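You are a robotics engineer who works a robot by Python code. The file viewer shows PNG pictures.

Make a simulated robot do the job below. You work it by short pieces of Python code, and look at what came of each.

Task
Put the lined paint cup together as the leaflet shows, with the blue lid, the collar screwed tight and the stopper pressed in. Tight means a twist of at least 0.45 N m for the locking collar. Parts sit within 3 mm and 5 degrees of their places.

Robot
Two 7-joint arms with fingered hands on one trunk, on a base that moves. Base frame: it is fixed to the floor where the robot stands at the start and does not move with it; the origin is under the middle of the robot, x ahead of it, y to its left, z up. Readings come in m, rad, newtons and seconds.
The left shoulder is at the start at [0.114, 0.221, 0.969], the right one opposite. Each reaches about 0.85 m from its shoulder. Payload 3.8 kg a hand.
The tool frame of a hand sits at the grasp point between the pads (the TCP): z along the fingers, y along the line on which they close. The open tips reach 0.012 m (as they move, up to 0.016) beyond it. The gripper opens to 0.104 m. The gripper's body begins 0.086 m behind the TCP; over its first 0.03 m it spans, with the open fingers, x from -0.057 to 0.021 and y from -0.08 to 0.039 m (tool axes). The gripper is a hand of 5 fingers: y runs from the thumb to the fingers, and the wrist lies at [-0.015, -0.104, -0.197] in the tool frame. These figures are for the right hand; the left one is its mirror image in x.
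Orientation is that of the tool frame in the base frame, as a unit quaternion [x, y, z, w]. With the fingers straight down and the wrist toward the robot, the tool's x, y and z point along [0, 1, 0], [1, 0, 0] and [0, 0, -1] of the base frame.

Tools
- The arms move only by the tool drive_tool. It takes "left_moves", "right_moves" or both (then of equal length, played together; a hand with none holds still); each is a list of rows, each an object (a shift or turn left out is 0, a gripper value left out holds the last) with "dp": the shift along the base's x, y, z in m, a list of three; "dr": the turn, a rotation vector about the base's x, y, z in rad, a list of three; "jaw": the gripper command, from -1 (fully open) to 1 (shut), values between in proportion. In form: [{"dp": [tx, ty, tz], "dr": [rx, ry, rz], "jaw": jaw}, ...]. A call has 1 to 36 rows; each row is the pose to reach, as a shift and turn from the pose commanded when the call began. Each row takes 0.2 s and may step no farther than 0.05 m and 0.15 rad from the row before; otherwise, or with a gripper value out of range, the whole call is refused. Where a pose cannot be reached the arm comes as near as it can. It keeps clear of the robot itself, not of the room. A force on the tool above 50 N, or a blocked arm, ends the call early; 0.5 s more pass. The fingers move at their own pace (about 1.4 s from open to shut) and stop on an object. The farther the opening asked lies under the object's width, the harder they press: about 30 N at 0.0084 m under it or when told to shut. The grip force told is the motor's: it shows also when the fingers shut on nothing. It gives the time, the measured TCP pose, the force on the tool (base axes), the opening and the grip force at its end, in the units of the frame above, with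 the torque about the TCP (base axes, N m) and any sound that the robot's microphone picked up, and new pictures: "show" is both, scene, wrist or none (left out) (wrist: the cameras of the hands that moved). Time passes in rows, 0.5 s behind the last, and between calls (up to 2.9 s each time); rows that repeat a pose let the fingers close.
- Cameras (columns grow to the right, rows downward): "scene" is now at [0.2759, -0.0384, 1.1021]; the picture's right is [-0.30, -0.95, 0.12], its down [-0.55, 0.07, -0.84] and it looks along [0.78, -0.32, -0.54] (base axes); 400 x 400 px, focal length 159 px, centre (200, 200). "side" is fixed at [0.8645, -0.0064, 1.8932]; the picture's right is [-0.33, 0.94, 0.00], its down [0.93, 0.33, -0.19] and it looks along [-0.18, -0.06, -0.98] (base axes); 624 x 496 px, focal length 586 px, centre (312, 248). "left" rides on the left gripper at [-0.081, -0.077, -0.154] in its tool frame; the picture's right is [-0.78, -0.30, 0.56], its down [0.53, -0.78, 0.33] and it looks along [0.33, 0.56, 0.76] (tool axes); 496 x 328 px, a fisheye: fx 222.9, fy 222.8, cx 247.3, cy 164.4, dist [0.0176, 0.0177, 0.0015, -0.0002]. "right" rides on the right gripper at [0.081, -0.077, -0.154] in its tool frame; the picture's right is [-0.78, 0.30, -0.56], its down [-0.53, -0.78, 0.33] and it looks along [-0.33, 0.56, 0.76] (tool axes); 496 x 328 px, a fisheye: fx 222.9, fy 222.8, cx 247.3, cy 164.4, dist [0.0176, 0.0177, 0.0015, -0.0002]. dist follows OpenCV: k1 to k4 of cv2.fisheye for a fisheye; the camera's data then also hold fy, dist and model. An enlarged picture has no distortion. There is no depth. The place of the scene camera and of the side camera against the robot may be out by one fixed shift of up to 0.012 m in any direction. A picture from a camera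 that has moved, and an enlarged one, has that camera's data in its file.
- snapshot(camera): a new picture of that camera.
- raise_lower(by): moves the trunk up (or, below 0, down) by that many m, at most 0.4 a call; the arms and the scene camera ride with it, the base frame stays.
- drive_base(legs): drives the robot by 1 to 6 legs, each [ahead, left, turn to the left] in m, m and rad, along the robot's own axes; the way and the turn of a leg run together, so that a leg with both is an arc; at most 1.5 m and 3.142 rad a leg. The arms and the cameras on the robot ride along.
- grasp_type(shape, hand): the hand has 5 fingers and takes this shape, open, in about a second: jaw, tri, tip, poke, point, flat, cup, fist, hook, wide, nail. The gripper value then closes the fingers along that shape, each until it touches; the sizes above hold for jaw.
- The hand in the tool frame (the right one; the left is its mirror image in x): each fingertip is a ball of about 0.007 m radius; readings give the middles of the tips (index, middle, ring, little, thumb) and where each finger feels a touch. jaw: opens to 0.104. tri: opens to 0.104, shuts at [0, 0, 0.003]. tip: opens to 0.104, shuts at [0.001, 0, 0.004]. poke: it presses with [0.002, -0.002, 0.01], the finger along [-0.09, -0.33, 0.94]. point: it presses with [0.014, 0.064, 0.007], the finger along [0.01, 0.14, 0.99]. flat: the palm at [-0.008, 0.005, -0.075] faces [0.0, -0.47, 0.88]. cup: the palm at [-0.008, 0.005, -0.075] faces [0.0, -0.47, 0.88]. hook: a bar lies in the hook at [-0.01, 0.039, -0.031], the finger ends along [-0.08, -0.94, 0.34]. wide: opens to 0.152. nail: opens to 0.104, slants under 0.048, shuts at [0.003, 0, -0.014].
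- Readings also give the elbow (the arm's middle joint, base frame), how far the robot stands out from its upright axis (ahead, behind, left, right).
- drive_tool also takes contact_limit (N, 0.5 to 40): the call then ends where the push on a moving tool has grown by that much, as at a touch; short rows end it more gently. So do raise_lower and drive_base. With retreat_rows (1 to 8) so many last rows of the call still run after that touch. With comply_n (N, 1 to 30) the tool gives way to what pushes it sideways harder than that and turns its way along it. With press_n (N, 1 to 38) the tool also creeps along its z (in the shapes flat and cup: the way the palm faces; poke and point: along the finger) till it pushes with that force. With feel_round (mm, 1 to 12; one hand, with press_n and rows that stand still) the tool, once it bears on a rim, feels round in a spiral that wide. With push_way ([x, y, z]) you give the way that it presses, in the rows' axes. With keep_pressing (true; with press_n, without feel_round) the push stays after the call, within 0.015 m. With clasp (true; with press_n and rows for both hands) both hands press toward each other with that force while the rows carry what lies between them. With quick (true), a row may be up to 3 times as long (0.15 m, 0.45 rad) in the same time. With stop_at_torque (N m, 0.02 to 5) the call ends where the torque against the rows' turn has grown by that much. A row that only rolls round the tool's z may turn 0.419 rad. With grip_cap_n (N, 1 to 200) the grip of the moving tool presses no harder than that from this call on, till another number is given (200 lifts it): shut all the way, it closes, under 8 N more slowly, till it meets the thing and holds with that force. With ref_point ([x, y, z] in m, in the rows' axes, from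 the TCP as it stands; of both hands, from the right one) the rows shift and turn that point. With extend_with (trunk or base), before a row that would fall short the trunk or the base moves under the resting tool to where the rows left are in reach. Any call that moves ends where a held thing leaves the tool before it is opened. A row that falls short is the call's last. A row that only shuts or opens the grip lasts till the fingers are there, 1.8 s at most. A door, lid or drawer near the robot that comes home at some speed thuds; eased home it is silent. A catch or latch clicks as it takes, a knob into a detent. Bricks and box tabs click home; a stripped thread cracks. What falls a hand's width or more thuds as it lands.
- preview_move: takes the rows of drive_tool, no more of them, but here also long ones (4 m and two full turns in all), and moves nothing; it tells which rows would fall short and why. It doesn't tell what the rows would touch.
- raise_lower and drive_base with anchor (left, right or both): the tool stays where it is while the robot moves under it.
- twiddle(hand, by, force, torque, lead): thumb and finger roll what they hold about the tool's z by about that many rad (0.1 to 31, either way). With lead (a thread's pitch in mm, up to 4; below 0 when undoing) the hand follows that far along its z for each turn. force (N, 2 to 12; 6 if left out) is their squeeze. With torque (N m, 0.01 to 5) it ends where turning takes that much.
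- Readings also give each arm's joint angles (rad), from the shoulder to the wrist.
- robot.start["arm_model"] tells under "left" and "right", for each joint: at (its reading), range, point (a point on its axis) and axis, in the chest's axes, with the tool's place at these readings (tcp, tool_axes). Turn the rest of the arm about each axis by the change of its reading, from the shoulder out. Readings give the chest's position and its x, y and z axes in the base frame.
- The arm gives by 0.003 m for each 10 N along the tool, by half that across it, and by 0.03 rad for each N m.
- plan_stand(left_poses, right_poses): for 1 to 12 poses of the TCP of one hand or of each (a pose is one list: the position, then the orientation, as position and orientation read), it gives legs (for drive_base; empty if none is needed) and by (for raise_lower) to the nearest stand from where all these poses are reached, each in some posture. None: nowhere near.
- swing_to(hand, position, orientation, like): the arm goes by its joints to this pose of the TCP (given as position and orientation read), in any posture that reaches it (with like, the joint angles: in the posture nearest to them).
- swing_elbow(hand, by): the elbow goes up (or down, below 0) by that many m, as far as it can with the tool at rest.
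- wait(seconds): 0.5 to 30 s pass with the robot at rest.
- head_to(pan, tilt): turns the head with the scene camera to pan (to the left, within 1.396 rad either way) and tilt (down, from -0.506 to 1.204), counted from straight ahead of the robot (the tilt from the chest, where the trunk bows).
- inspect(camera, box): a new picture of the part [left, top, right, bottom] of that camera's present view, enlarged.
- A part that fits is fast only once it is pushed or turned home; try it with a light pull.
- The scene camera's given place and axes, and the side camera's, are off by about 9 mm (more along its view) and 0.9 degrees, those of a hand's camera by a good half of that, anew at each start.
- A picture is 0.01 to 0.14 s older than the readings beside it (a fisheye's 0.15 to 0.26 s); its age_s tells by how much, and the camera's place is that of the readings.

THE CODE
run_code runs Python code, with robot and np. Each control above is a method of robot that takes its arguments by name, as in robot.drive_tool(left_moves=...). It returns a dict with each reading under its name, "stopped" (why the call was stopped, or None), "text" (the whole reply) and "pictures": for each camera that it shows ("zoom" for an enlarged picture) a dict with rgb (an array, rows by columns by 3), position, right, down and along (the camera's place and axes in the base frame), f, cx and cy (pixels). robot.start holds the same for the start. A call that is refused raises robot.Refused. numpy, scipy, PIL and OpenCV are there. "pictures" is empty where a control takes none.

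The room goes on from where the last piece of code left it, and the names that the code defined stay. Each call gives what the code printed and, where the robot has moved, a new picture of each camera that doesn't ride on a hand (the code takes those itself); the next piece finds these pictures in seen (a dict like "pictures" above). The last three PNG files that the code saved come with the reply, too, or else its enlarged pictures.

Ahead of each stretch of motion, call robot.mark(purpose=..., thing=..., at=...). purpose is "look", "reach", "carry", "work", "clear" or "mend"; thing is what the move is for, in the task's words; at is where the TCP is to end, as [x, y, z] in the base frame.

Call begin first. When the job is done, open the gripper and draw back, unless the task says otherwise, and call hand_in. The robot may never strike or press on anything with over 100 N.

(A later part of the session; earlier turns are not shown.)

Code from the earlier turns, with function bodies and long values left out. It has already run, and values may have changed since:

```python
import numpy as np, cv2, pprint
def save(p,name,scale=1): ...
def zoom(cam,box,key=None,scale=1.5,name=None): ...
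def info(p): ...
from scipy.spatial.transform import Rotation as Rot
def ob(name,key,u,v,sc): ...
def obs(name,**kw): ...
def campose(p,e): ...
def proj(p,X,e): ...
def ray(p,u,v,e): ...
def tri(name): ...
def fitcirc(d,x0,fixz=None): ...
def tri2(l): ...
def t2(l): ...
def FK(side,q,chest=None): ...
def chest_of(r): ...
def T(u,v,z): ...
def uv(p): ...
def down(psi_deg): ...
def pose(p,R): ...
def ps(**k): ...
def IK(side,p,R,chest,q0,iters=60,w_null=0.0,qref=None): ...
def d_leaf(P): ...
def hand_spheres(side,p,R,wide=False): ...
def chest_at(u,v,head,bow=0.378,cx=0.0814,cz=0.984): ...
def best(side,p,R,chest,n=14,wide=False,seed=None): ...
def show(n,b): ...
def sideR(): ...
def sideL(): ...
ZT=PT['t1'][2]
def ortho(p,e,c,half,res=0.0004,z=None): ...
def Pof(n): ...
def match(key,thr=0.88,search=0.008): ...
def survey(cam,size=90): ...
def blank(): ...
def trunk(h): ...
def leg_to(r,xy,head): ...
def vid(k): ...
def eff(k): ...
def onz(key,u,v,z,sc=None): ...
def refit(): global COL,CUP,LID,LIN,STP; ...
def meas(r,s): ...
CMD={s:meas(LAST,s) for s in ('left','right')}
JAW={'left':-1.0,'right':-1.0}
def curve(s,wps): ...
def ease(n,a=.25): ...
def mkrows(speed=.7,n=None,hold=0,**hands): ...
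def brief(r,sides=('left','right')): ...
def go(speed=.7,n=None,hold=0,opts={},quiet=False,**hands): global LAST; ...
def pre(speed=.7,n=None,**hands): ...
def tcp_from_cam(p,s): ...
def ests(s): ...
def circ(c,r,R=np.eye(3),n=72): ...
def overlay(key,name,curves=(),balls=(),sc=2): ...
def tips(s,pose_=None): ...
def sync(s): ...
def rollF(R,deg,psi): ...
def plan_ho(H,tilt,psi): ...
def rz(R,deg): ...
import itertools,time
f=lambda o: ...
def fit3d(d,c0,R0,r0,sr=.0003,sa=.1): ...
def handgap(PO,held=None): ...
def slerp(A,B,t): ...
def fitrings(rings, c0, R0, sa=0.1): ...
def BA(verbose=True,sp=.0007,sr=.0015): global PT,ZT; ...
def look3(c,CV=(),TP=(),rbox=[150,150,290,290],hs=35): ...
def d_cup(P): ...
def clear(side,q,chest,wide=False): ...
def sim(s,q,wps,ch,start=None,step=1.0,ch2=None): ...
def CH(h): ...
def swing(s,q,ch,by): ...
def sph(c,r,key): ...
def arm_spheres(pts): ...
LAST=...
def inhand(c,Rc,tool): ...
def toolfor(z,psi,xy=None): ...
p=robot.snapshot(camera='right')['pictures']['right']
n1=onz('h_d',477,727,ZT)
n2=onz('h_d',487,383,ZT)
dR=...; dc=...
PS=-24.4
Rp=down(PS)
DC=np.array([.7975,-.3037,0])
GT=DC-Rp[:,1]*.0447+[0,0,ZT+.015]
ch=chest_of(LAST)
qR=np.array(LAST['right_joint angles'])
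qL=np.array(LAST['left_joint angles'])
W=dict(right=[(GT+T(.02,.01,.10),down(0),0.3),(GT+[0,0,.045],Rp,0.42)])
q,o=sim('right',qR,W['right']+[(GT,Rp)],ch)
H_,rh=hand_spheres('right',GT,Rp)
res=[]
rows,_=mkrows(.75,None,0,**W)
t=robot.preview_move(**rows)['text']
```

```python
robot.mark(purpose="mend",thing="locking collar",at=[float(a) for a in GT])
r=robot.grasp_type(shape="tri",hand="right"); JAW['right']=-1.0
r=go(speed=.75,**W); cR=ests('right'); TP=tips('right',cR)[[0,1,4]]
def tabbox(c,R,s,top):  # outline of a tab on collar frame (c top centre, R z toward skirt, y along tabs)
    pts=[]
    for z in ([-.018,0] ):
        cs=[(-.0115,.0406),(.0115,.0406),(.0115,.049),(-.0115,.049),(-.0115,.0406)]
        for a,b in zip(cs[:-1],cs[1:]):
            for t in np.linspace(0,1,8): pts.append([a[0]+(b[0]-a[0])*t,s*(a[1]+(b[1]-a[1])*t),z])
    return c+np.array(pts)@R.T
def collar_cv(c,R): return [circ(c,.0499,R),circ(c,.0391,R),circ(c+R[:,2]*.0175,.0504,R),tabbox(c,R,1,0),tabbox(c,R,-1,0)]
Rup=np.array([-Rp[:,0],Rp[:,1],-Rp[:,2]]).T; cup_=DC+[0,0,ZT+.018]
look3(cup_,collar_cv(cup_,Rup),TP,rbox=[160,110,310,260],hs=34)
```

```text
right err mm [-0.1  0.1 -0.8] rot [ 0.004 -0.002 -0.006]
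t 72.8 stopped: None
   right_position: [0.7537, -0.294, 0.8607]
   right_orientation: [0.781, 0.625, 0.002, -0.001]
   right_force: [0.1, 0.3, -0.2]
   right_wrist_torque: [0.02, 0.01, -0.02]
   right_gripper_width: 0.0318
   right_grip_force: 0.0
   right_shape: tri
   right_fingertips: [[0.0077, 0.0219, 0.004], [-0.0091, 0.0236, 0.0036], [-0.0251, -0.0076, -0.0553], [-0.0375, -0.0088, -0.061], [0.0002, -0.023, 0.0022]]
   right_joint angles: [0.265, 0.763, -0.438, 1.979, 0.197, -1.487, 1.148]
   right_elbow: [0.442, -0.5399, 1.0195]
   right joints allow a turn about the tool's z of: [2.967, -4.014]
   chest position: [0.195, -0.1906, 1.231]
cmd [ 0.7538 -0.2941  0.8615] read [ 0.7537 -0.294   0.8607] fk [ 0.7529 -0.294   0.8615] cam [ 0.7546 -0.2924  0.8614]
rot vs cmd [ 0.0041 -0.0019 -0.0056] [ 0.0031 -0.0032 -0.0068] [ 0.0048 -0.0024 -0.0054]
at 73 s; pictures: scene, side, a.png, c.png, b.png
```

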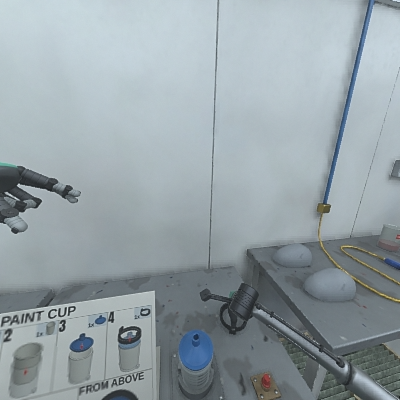

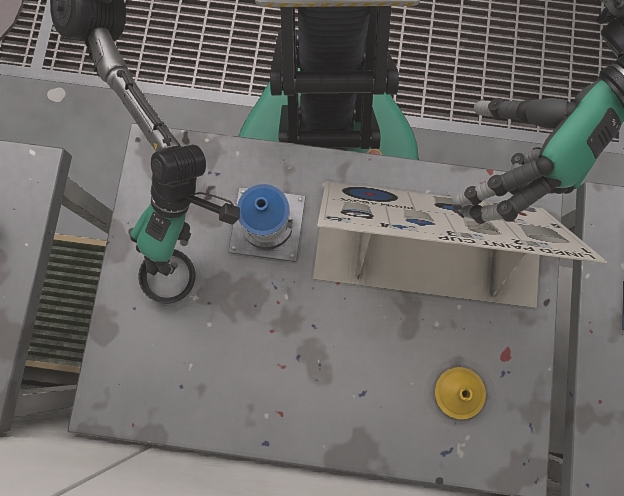

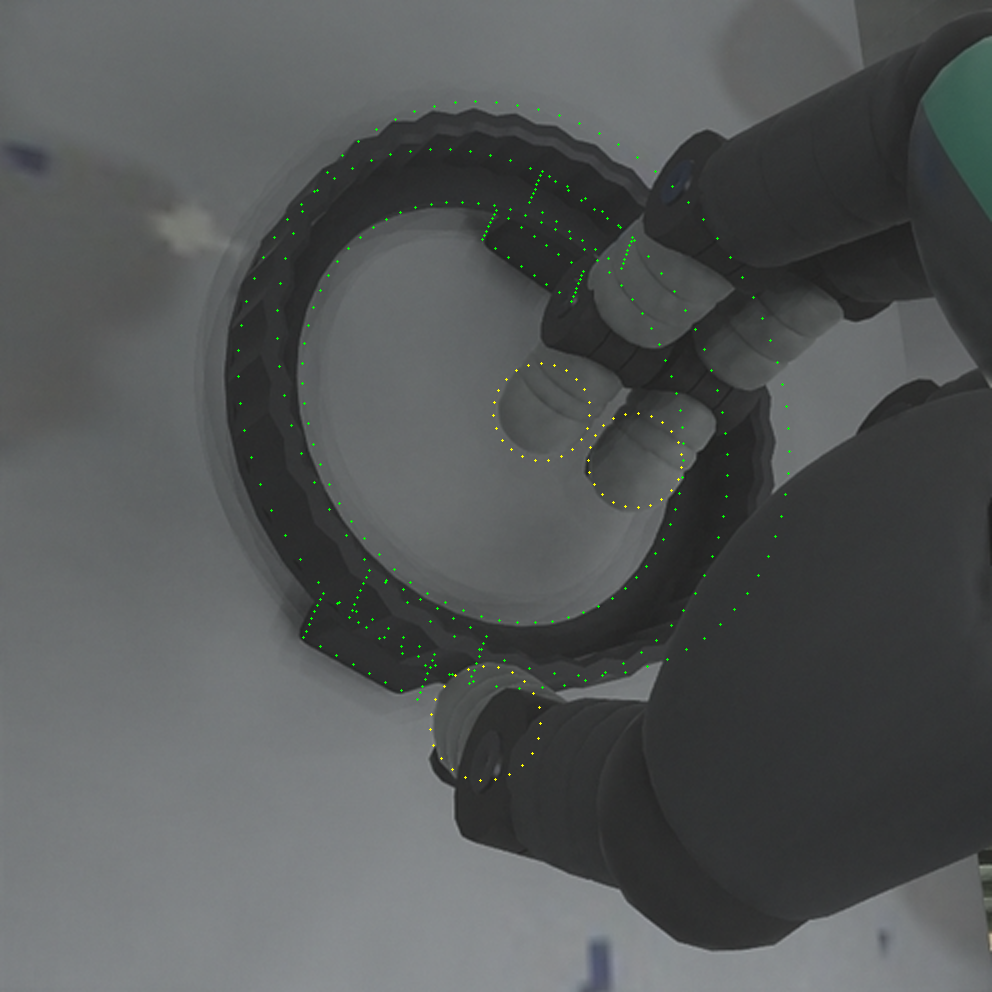

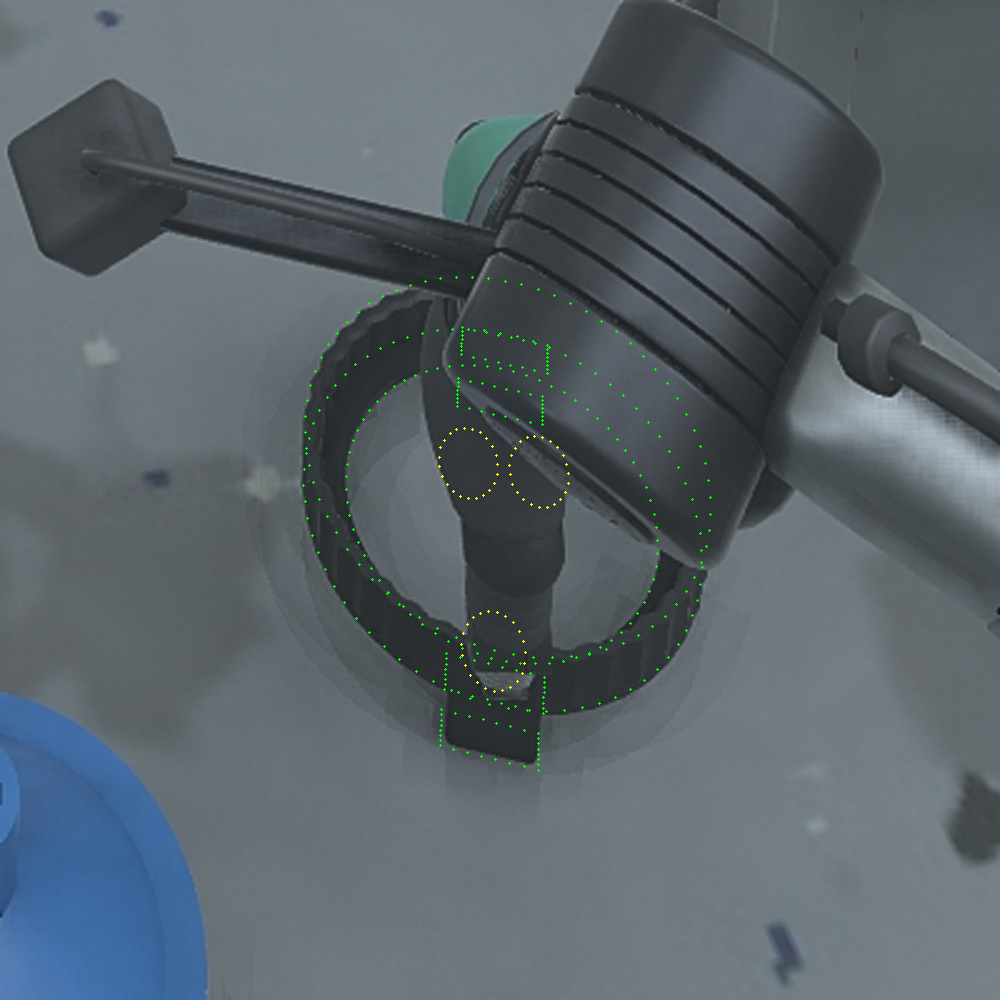

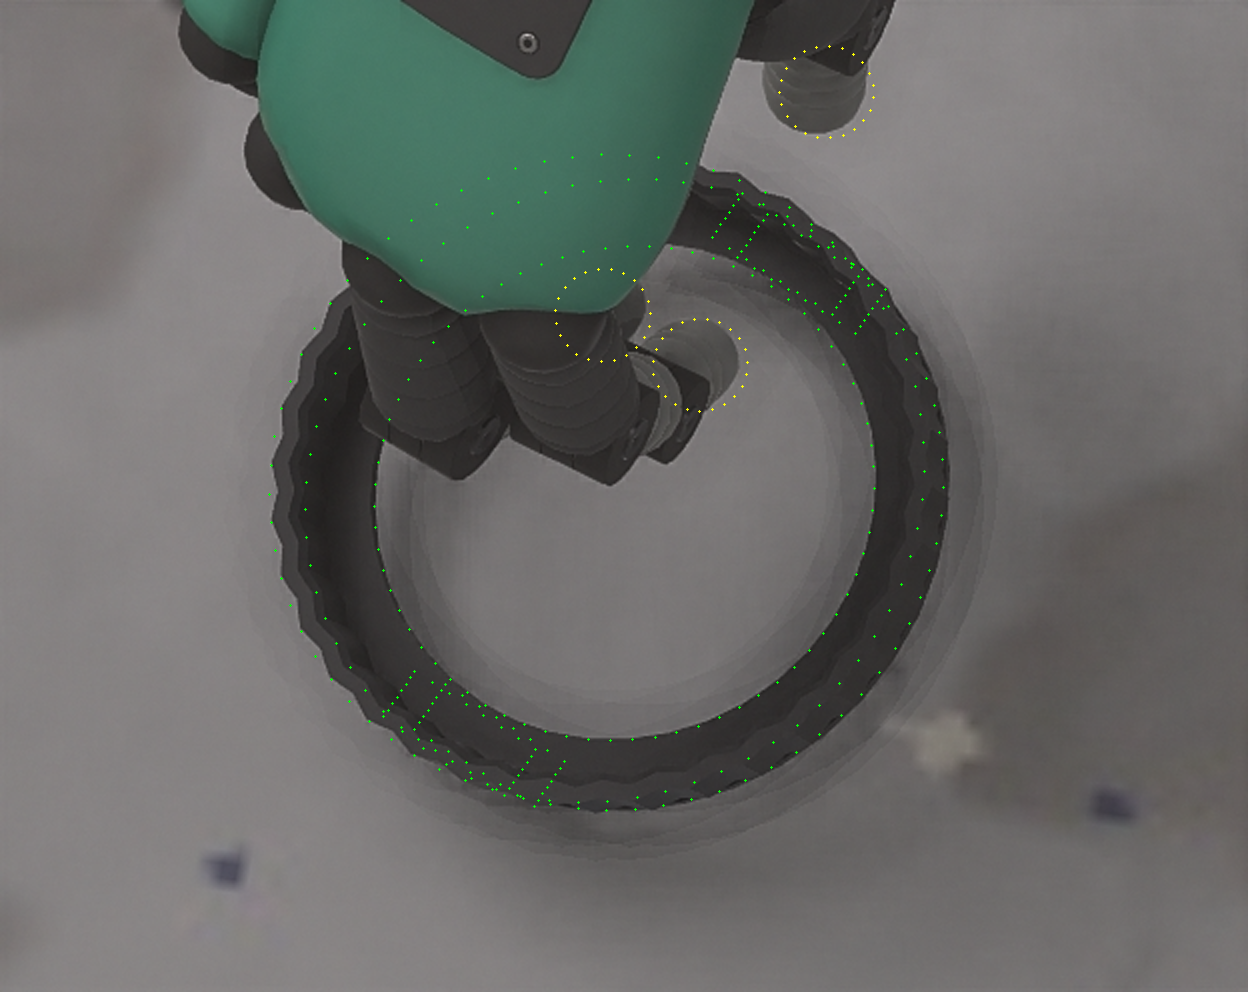

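```python
sync('right'); GT2=GT+Rp[:,0]*.0005+Rp[:,1]*.0007
r=go(right=[(GT2,Rp,0.48)],n=6,quiet=True); print(r['right_force'],r.get('right_touch'))
r=go(right=[(GT2,Rp,1.0)],n=1,hold=2,opts=dict(grip_cap_n=16))
cR=ests('right'); TP=tips('right',cR)[[0,1,4]]
look3(cup_,collar_cv(cup_,Rup),TP,rbox=[160,110,310,260],hs=34)
```

```text
right err mm [-0.6 -0.5  0.9] rot [-0.001  0.002  0.003]
[1.2, -0.4, -0.2] None
right err mm [-0.4 -0.4  0.5] rot [-0.001  0.002  0.003]
t 76.3 stopped: None
   right_position: [0.7542, -0.2942, 0.817]
   right_orientation: [0.778, 0.628, -0.001, 0.0]
   right_force: [1.3, -0.6, -0.6]
   right_mean force: [-0.07, 0.38, 0.22]
   right_wrist_torque: [0.03, -0.05, -0.01]
   right_gripper_width: 0.0052
   right_grip_force: 15.7
   right_shape: tri
   right_fingertips: [[0.0092, 0.0077, 0.0046], [-0.0103, 0.0078, 0.0031], [-0.0248, -0.0078, -0.0609], [-0.036, -0.0084, -0.0668], [0.0007, -0.0099, 0.0018]]
   right_touch: [[0.0091, 0.004, 0.002], [-0.0102, 0.0032, 0.0026], -, -, [-0.0001, -0.0048, 0.0012]]
   right_joint angles: [0.232, 0.731, -0.475, 1.883, 0.138, -1.377, 1.161]
   right_elbow: [0.4344, -0.5367, 1.0103]
   right joints allow a turn about the tool's z of: [2.967, -3.84]
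   chest position: [0.195, -0.1906, 1.231]
cmd [ 0.7546 -0.2938  0.8165] read [ 0.7542 -0.2942  0.817 ] fk [ 0.7545 -0.2946  0.817 ] cam [ 0.7565 -0.2928  0.8181]
rot vs cmd [-0.0013  0.0016  0.0028] [-0.0015 -0.0005  0.0029] [-0.0016  0.001   0.0046]
at 76 s; pictures: scene, side, a.png, c.png, b.png
```

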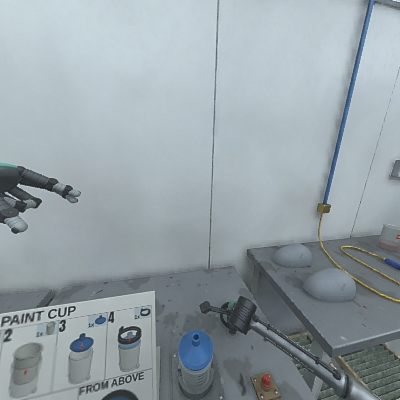

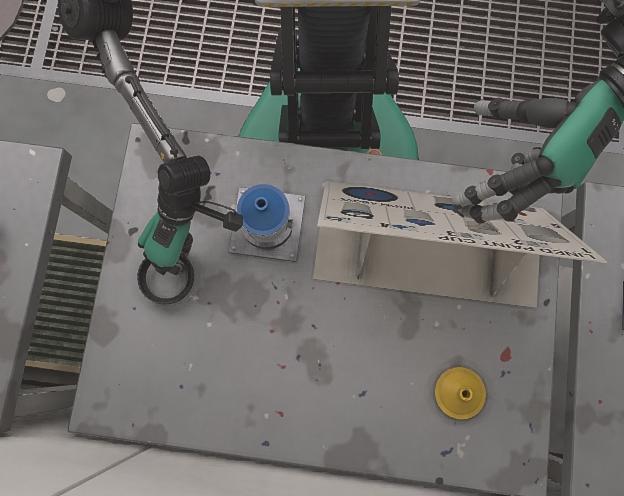

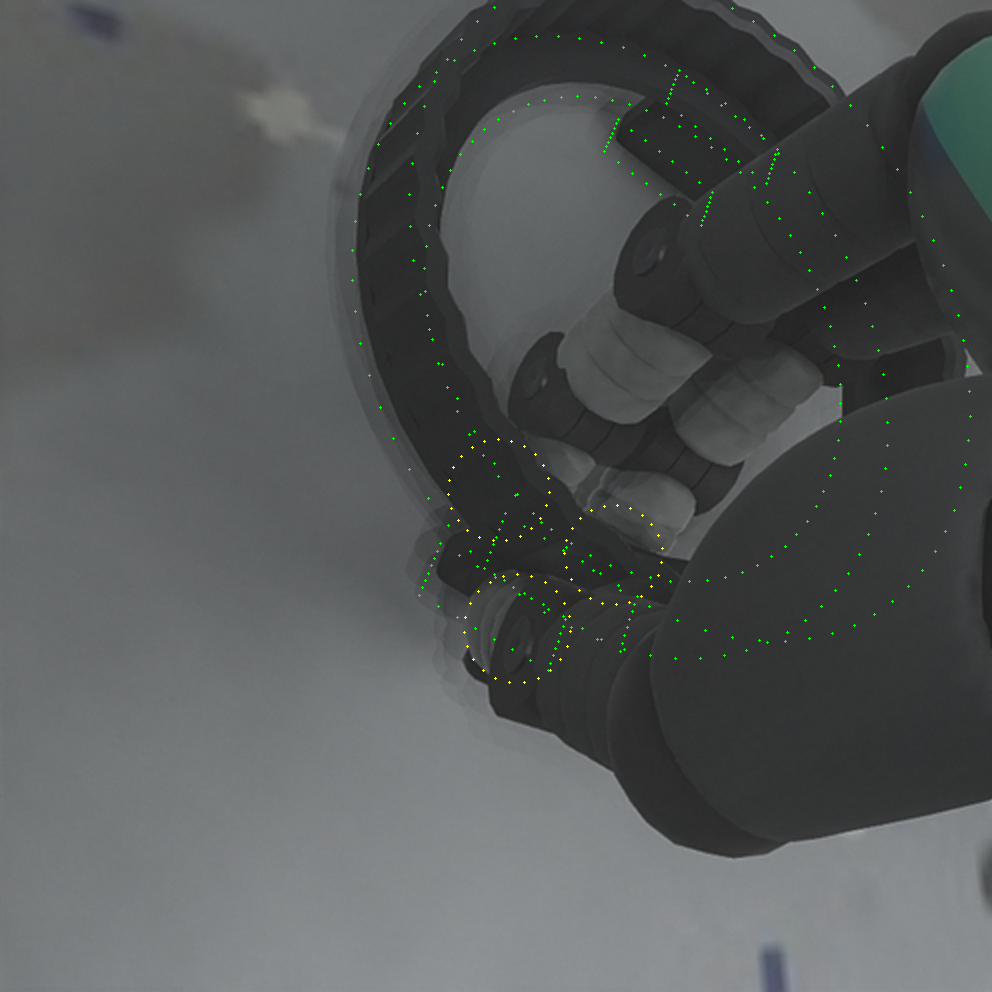

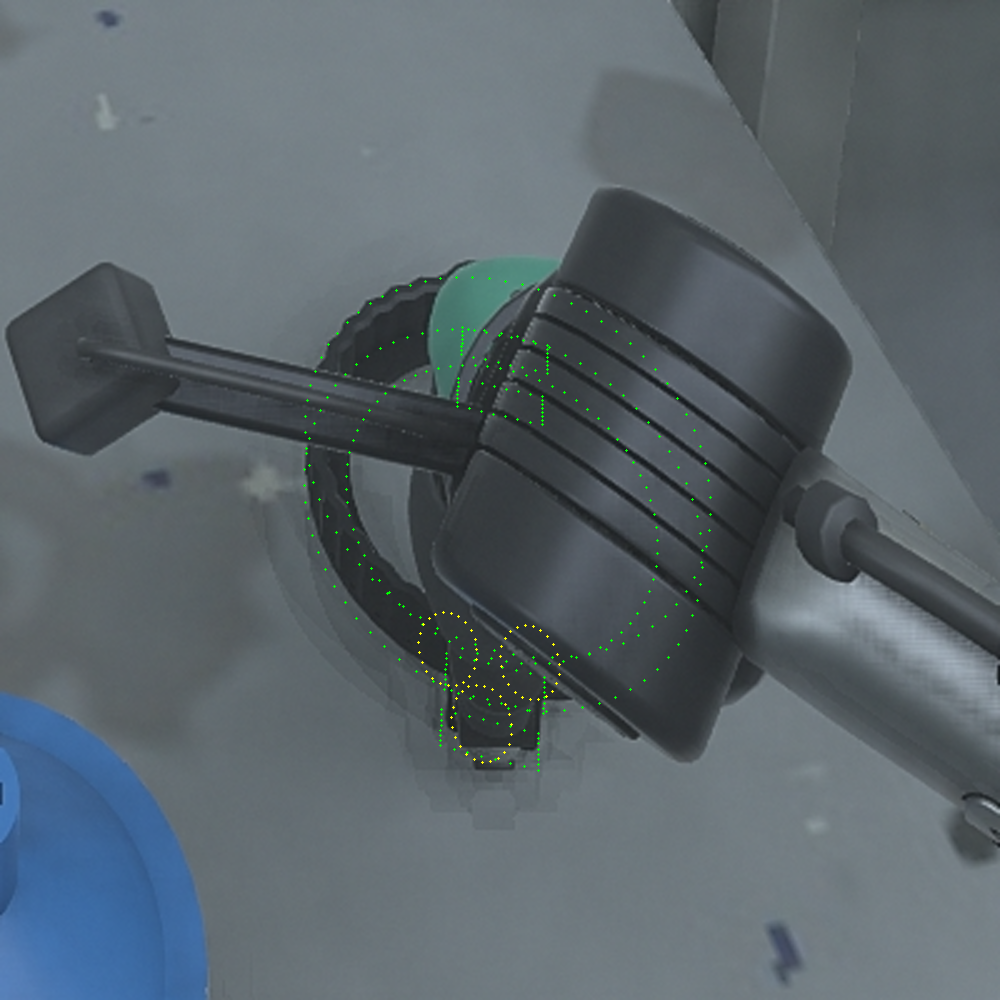

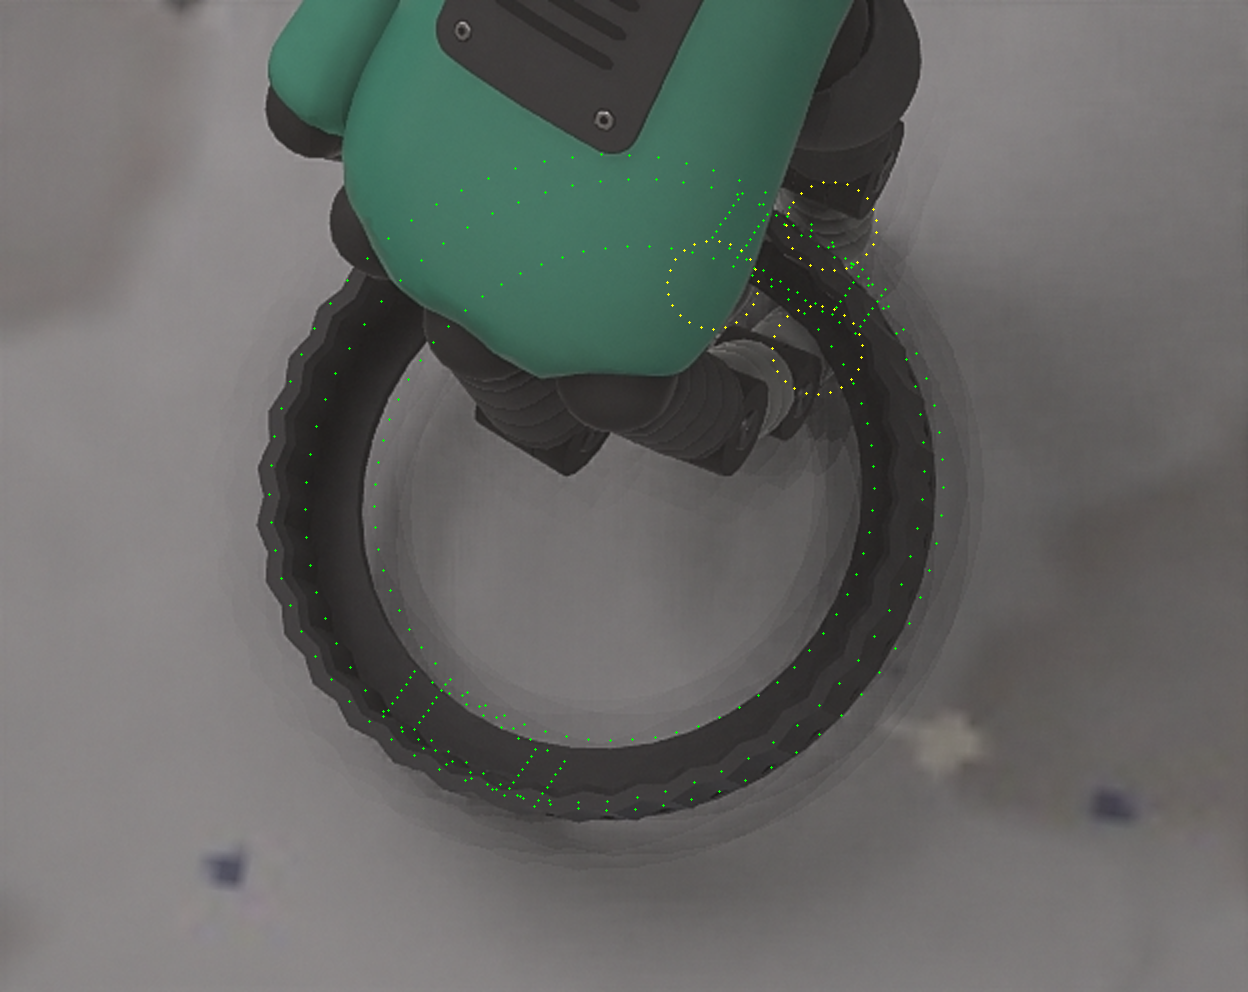

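```python
r=go(right=[(GT2+[0,0,.035],Rp)],n=4,hold=1)
cR=sync('right'); TP=tips('right',cR)[[0,1,4]]
c_=cR[0]+cR[1]@[0,.0447,-.004]; R__=cR[1]@np.diag([-1,1,-1.])
look3(c_,collar_cv(c_,R__),TP,rbox=[170,90,330,250],hs=34)
```

```text
right err mm [ 0.9 -1.6  0.9] rot [-0.001  0.002  0.003]
t 77.7 stopped: None
   right_position: [0.7555, -0.2954, 0.8524]
   right_orientation: [0.778, 0.628, -0.001, 0.0]
   right_force: [0.2, -0.2, -0.4]
   right_wrist_torque: [-0.01, 0.05, -0.03]
   right_gripper_width: 0.0039
   right_grip_force: 16.0
   right_shape: tri
   right_fingertips: [[0.0092, 0.0077, 0.0046], [-0.0092, 0.0076, 0.0038], [-0.0251, -0.0037, -0.0659], [-0.0371, -0.0053, -0.0714], [-0.0001, -0.0092, 0.0024]]
   right_touch: [[0.0092, 0.005, 0.0006], [-0.0092, 0.0045, 0.004], -, -, [0.0, -0.0055, 0.0019]]
   right_joint angles: [0.257, 0.75, -0.438, 1.957, 0.185, -1.464, 1.133]
   right_elbow: [0.4423, -0.5384, 1.0155]
   right joints allow a turn about the tool's z of: [0.873, -4.014]
   chest position: [0.1951, -0.1906, 1.231]
at 78 s; pictures: scene, side, a.png, c.png, b.png
```

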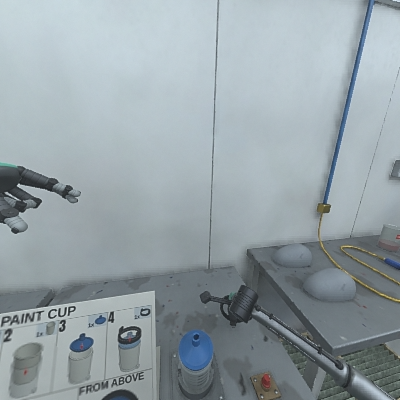

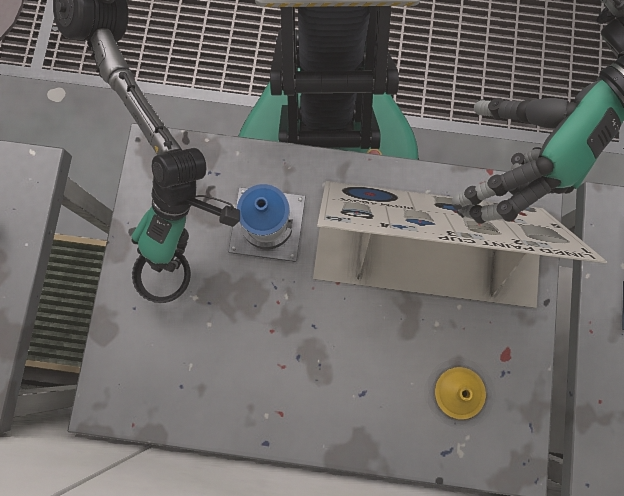

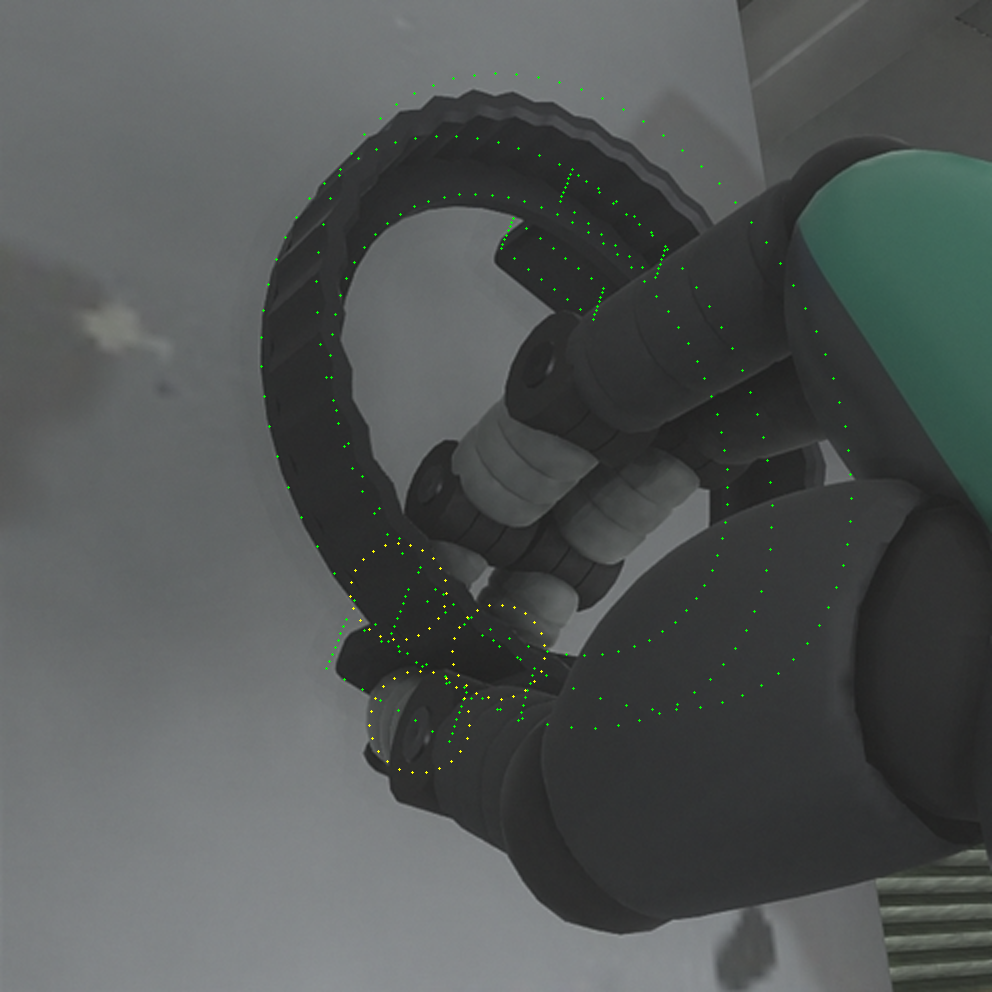

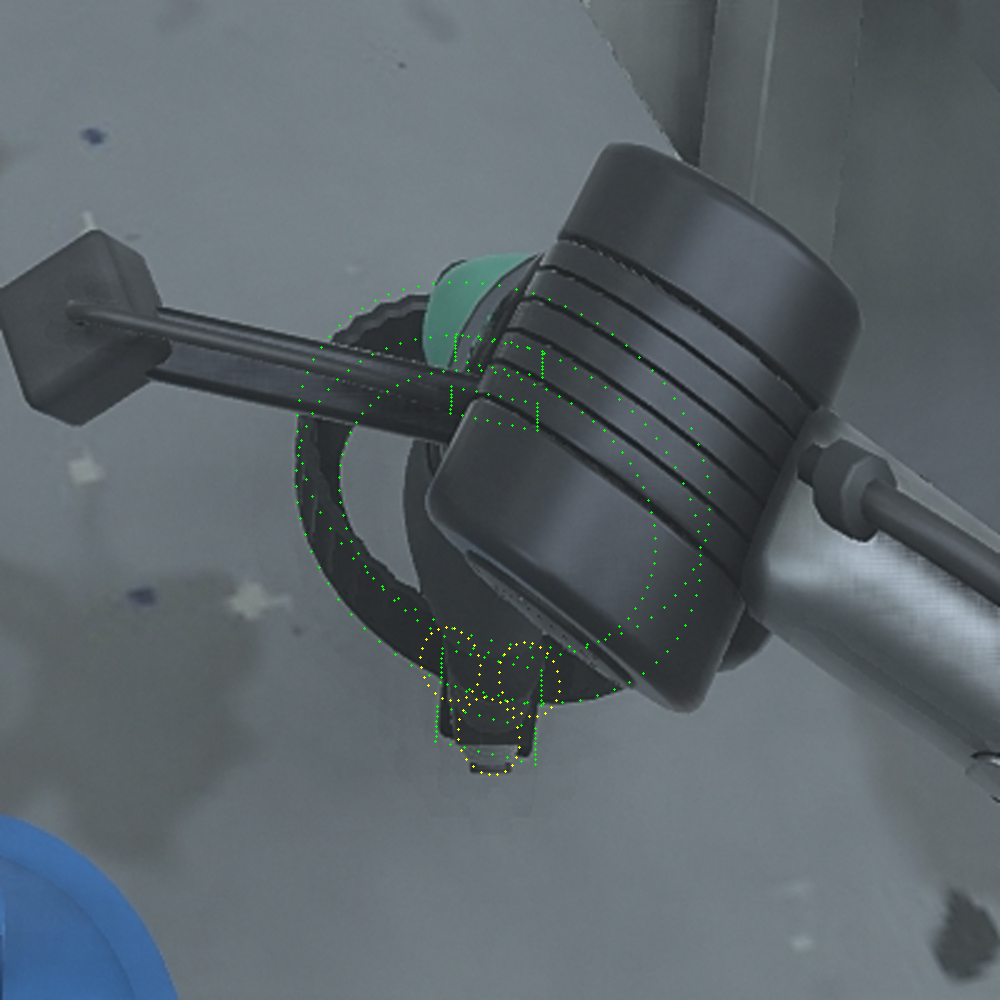

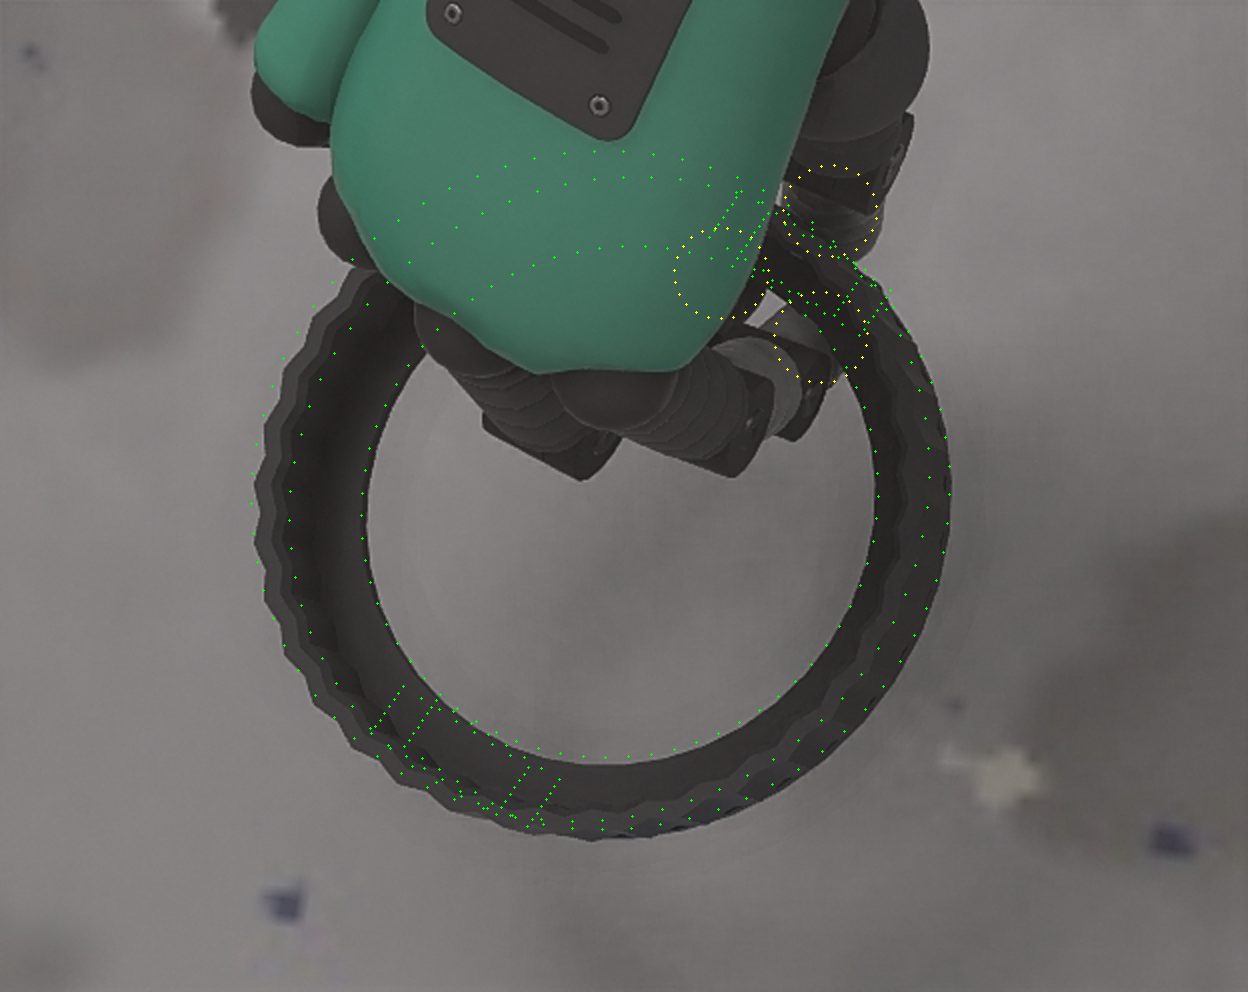

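```python
sync('left'); H=T(.70,-.32,1.21); RR=rz(rollF(down(8),95,8),4); RL=np.array([-RR[:,0],RR[:,1],-RR[:,2]]).T
pR=H-RR[:,1]*.0447; pL=H+RR[:,1]*.0447+RR[:,2]*.012; p0=CMD['right'][0]
W=dict(right=[(p0+[0,0,.11],rollF(down(PS+8),12,0)),(pR,RR)],left=[(pL+RR[:,2]*.045,RL,0.3)])
ch=chest_of(LAST)
for s in W: print(s,sim(s,np.array(LAST[s+'_joint angles']),W[s],ch)[1])
rows,PO=mkrows(.7,None,0,**W); t=robot.preview_move(**rows)['text']; print(t.split('\n')[0],len(rows['right_moves']),handgap(PO))
if t.startswith('every row'):
    robot.mark(purpose="mend",thing="locking collar",at=[float(a) for a in pR])
    r=go(speed=.7,**W); cR=sync('right'); cL=sync('left'); TP=np.r_[tips('right',cR)[[0,1,4]],tips('left',cL)[[0,1,4]]]
    c_=cR[0]+cR[1]@[0,.0447,-.001]; R__=cR[1]@np.diag([-1,1,-1.]); CV=collar_cv(c_,R__)
    look3(c_,CV,TP,rbox=[170,90,330,250],hs=36)
    zoom('left',[180,150,320,290],'l_t'); overlay('l_t','a.png',CV,TP)
```

```text
right trav 2.004 marg 0.400 err 0.000 leaf 0.135 wall 0.269 head 0.336 cup 0.136 next 0.136 elb [ 0.33 -0.53  0.97] q [ 0.31  0.34  0.29  2.06  1.55 -1.19  0.98]
left trav 1.369 marg 0.589 err 0.000 leaf 0.095 wall 0.209 head 0.259 cup 0.282 next 0.484 elb [0.37 0.08 1.05] q [ 0.88  0.25 -0.63  1.71  0.91 -0.73  1.45]
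every row is in reach 22 0.044971993966631485
right err mm [-0.4 -1.9  0.1] rot [-0.001  0.001  0.   ]
left err mm [-1.2 -0.2  0.7] rot [ 0.004  0.003 -0.001]
t 82.7 stopped: None
   left_position: [0.7725, -0.098, 1.2126]
   left_orientation: [0.402, 0.62, -0.406, 0.538]
   left_force: [0.1, -0.5, 0.3]
   left_wrist_torque: [-0.02, 0.02, 0.0]
   left_gripper_width: 0.0377
   left_grip_force: 0.0
   left_shape: tri
   left_fingertips: [[-0.008, 0.025, 0.0034], [0.0089, 0.0255, 0.0034], [0.0244, -0.0075, -0.0558], [0.0354, -0.0078, -0.0618], [0.0003, -0.0255, 0.0029]]
   left_joint angles: [0.869, 0.229, -0.609, 1.71, 0.909, -0.756, 1.431]
   left_elbow: [0.3471, 0.1558, 1.0463]
   right_position: [0.7092, -0.1841, 1.2132]
   right_orientation: [-0.407, -0.54, -0.401, 0.619]
   right_force: [-0.3, -0.3, -0.3]
   right_wrist_torque: [-0.02, 0.05, -0.01]
   right_gripper_width: 0.0039
   right_grip_force: 16.1
   right_shape: tri
   right_fingertips: [[0.0092, 0.0077, 0.0046], [-0.0092, 0.0076, 0.0038], [-0.0251, -0.0037, -0.0659], [-0.0371, -0.0053, -0.0714], [-0.0001, -0.0092, 0.0024]]
   right_touch: [[0.009, 0.005, 0.0014], [-0.009, 0.0039, 0.0038], -, -, [-0.0001, -0.0046, 0.0028]]
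   right_joint angles: [0.311, 0.332, 0.295, 2.065, 1.536, -1.199, 0.979]
   right_elbow: [0.4332, -0.4477, 0.9732]
   left joints allow a turn about the tool's z of: [0.349, -2.269]
   right joints allow a turn about the tool's z of: [2.793, -3.142]
   chest position: [0.1965, -0.1908, 1.2322]
at 83 s; pictures: scene, side, c.png, b.png, a.png
```

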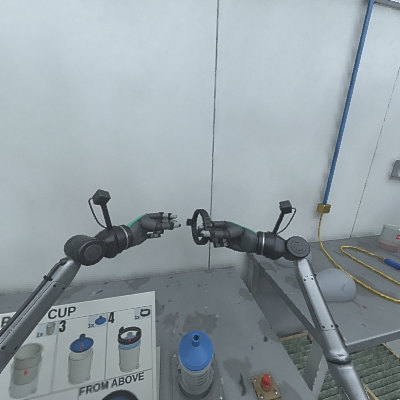

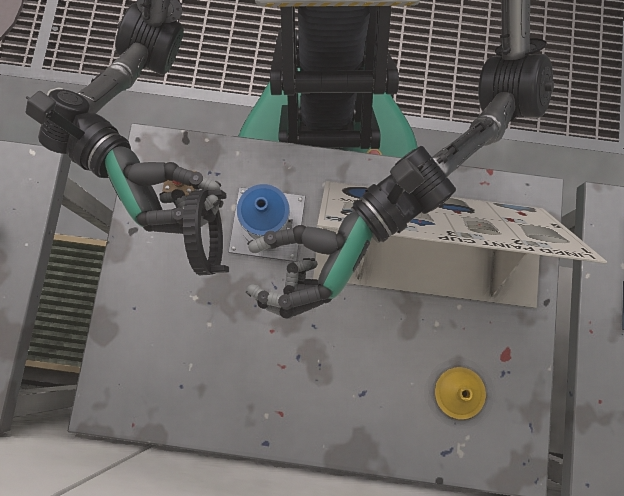

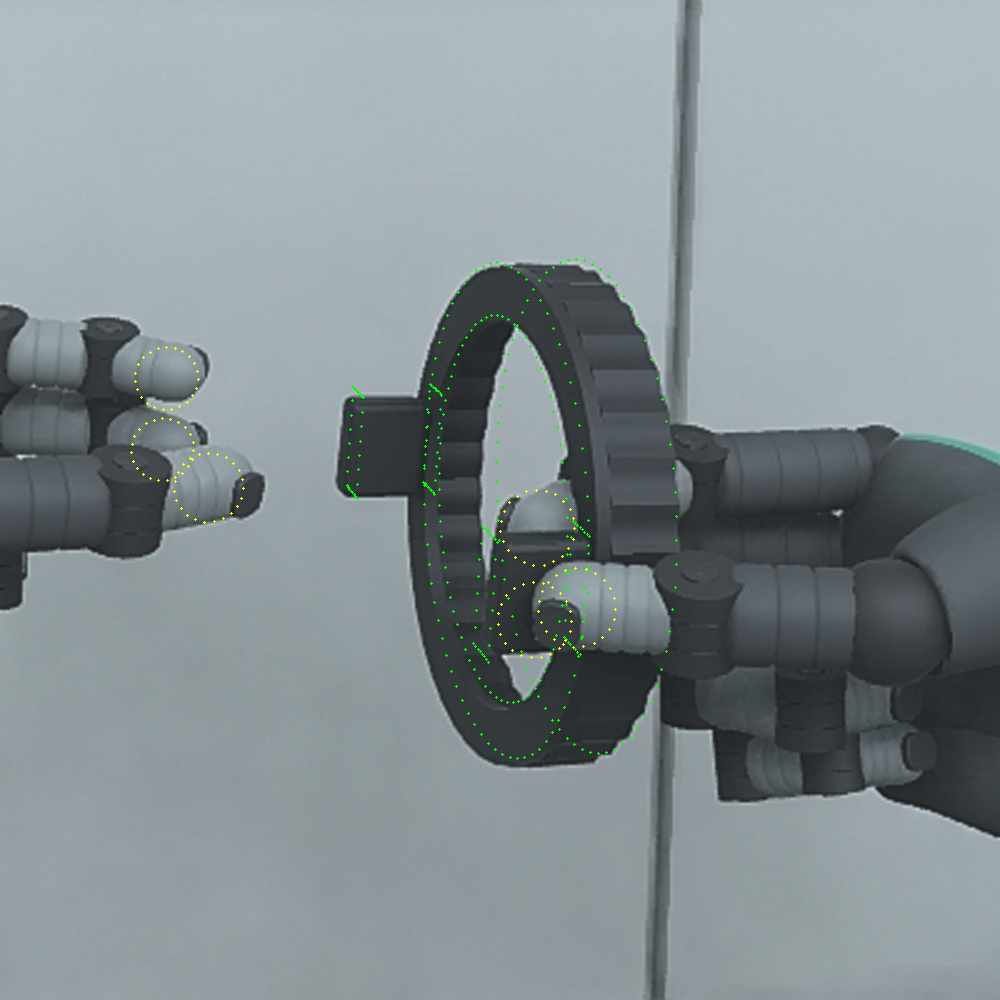

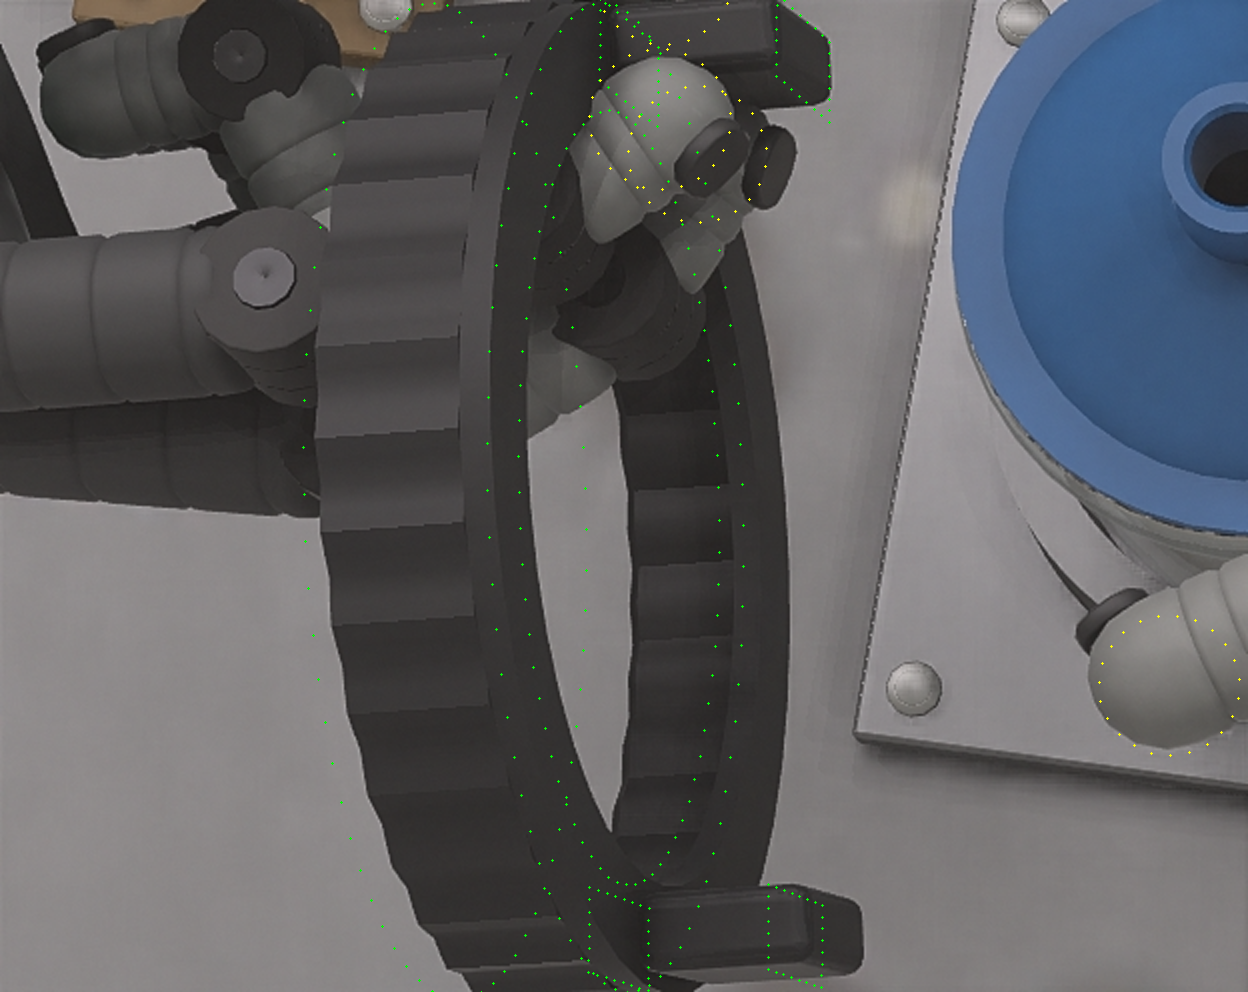

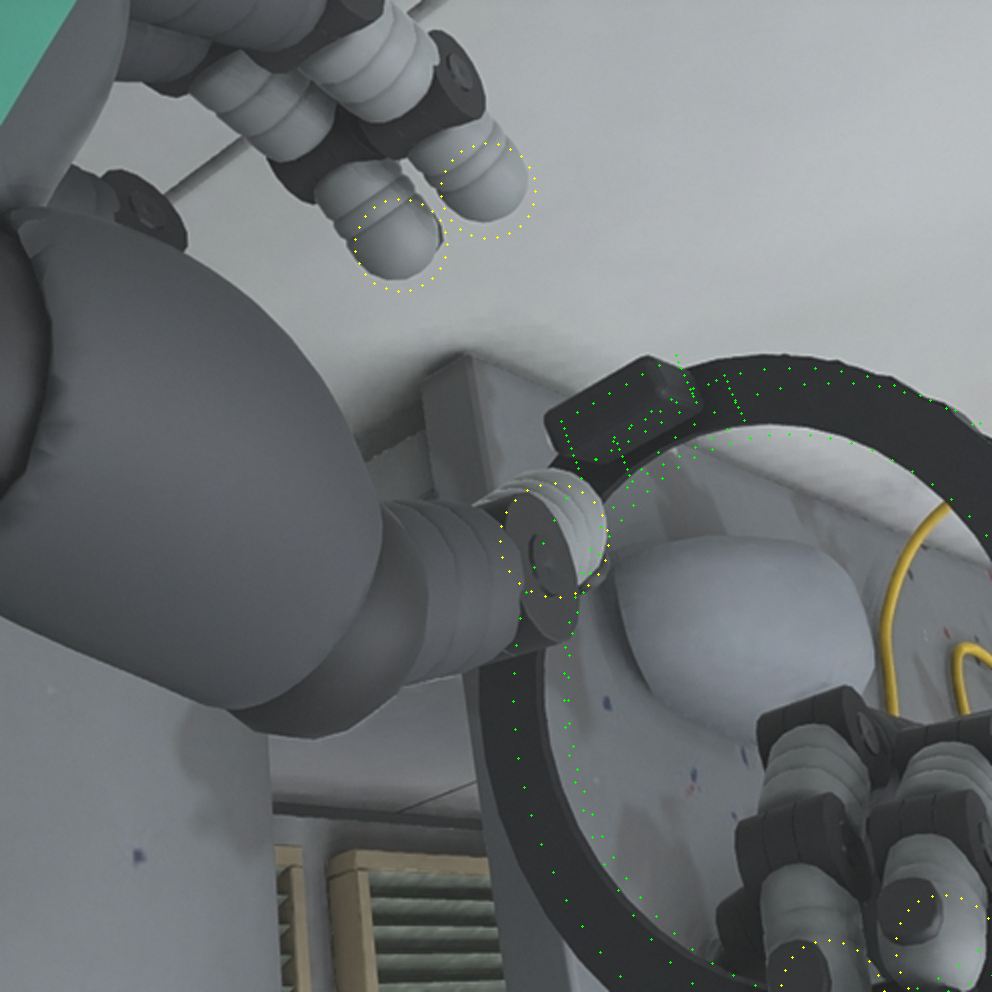

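```python
fc,fR=fitrings([(0,.0499,{'s_t':[(790,620),(768,370),(490,430)],'h_t':[(408,520),(505,265),(515,766),(596,480)],'l_t':[(780,354),(479,690),(560,910)]}),
 (0,.0391,{'s_t':[(527,430),(560,722)],'h_t':[(568,450)],'l_t':[(770,424),(544,690),(620,890)]})],c_,R__)
tb=tri2([('s_t',833/2,930/2),('l_t',607/2,405/2),('h_t',345/2.5,447/2.5)]); tl=(tb-fc)@fR; print('tab top in collar frame',tl)
ang=np.arctan2(-tl[0],tl[1]); fR=fR@Rot.from_euler('z',ang).as_matrix(); print(np.degrees(ang),'rel to left',Rot.from_matrix(cL[1].T@fR).as_rotvec(degrees=True),(fc-cL[0])@cL[1])
def tabbox(c,R,s,top=0):
    pts=[]
    for z in ([-.017,0] ):
        cs=[(-.011,.0406),(.011,.0406),(.011,.049),(-.011,.049),(-.011,.0406)]
        for a,b in zip(cs[:-1],cs[1:]):
            for t in np.linspace(0,1,8): pts.append([a[0]+(b[0]-a[0])*t,s*(a[1]+(b[1]-a[1])*t),z])
    return c+np.array(pts)@R.T
def collar_cv(c,R): return [circ(c,.0499,R),circ(c,.0391,R),circ(c+R[:,2]*.016,.0504,R),tabbox(c,R,1),tabbox(c,R,-1)]
CV=collar_cv(fc,fR); overlay('l_t','a.png',CV,TP); overlay('s_t','b.png',CV,TP); overlay('h_t','c.png',CV,TP,2.5)
```

```text
fit [ 0.7527 -0.1658  1.209 ] axis [ 0.3936 -0.9086 -0.1398] res mm [-0.4 -0.9  0.8  1.7 -1.1 -1.1 -0.7 -0.9 -1.4  0.7  0.9  0.1 -0.9 -0.4  0.1 -0.1]
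tab top in collar frame [ 0.0004  0.0442 -0.0169]
-0.47571730938209317 rel to left [-3.5321  2.5215 -0.4929] [ 0.0014 -0.0438  0.0571]
at 83 s; pictures: a.png, b.png, c.png
```

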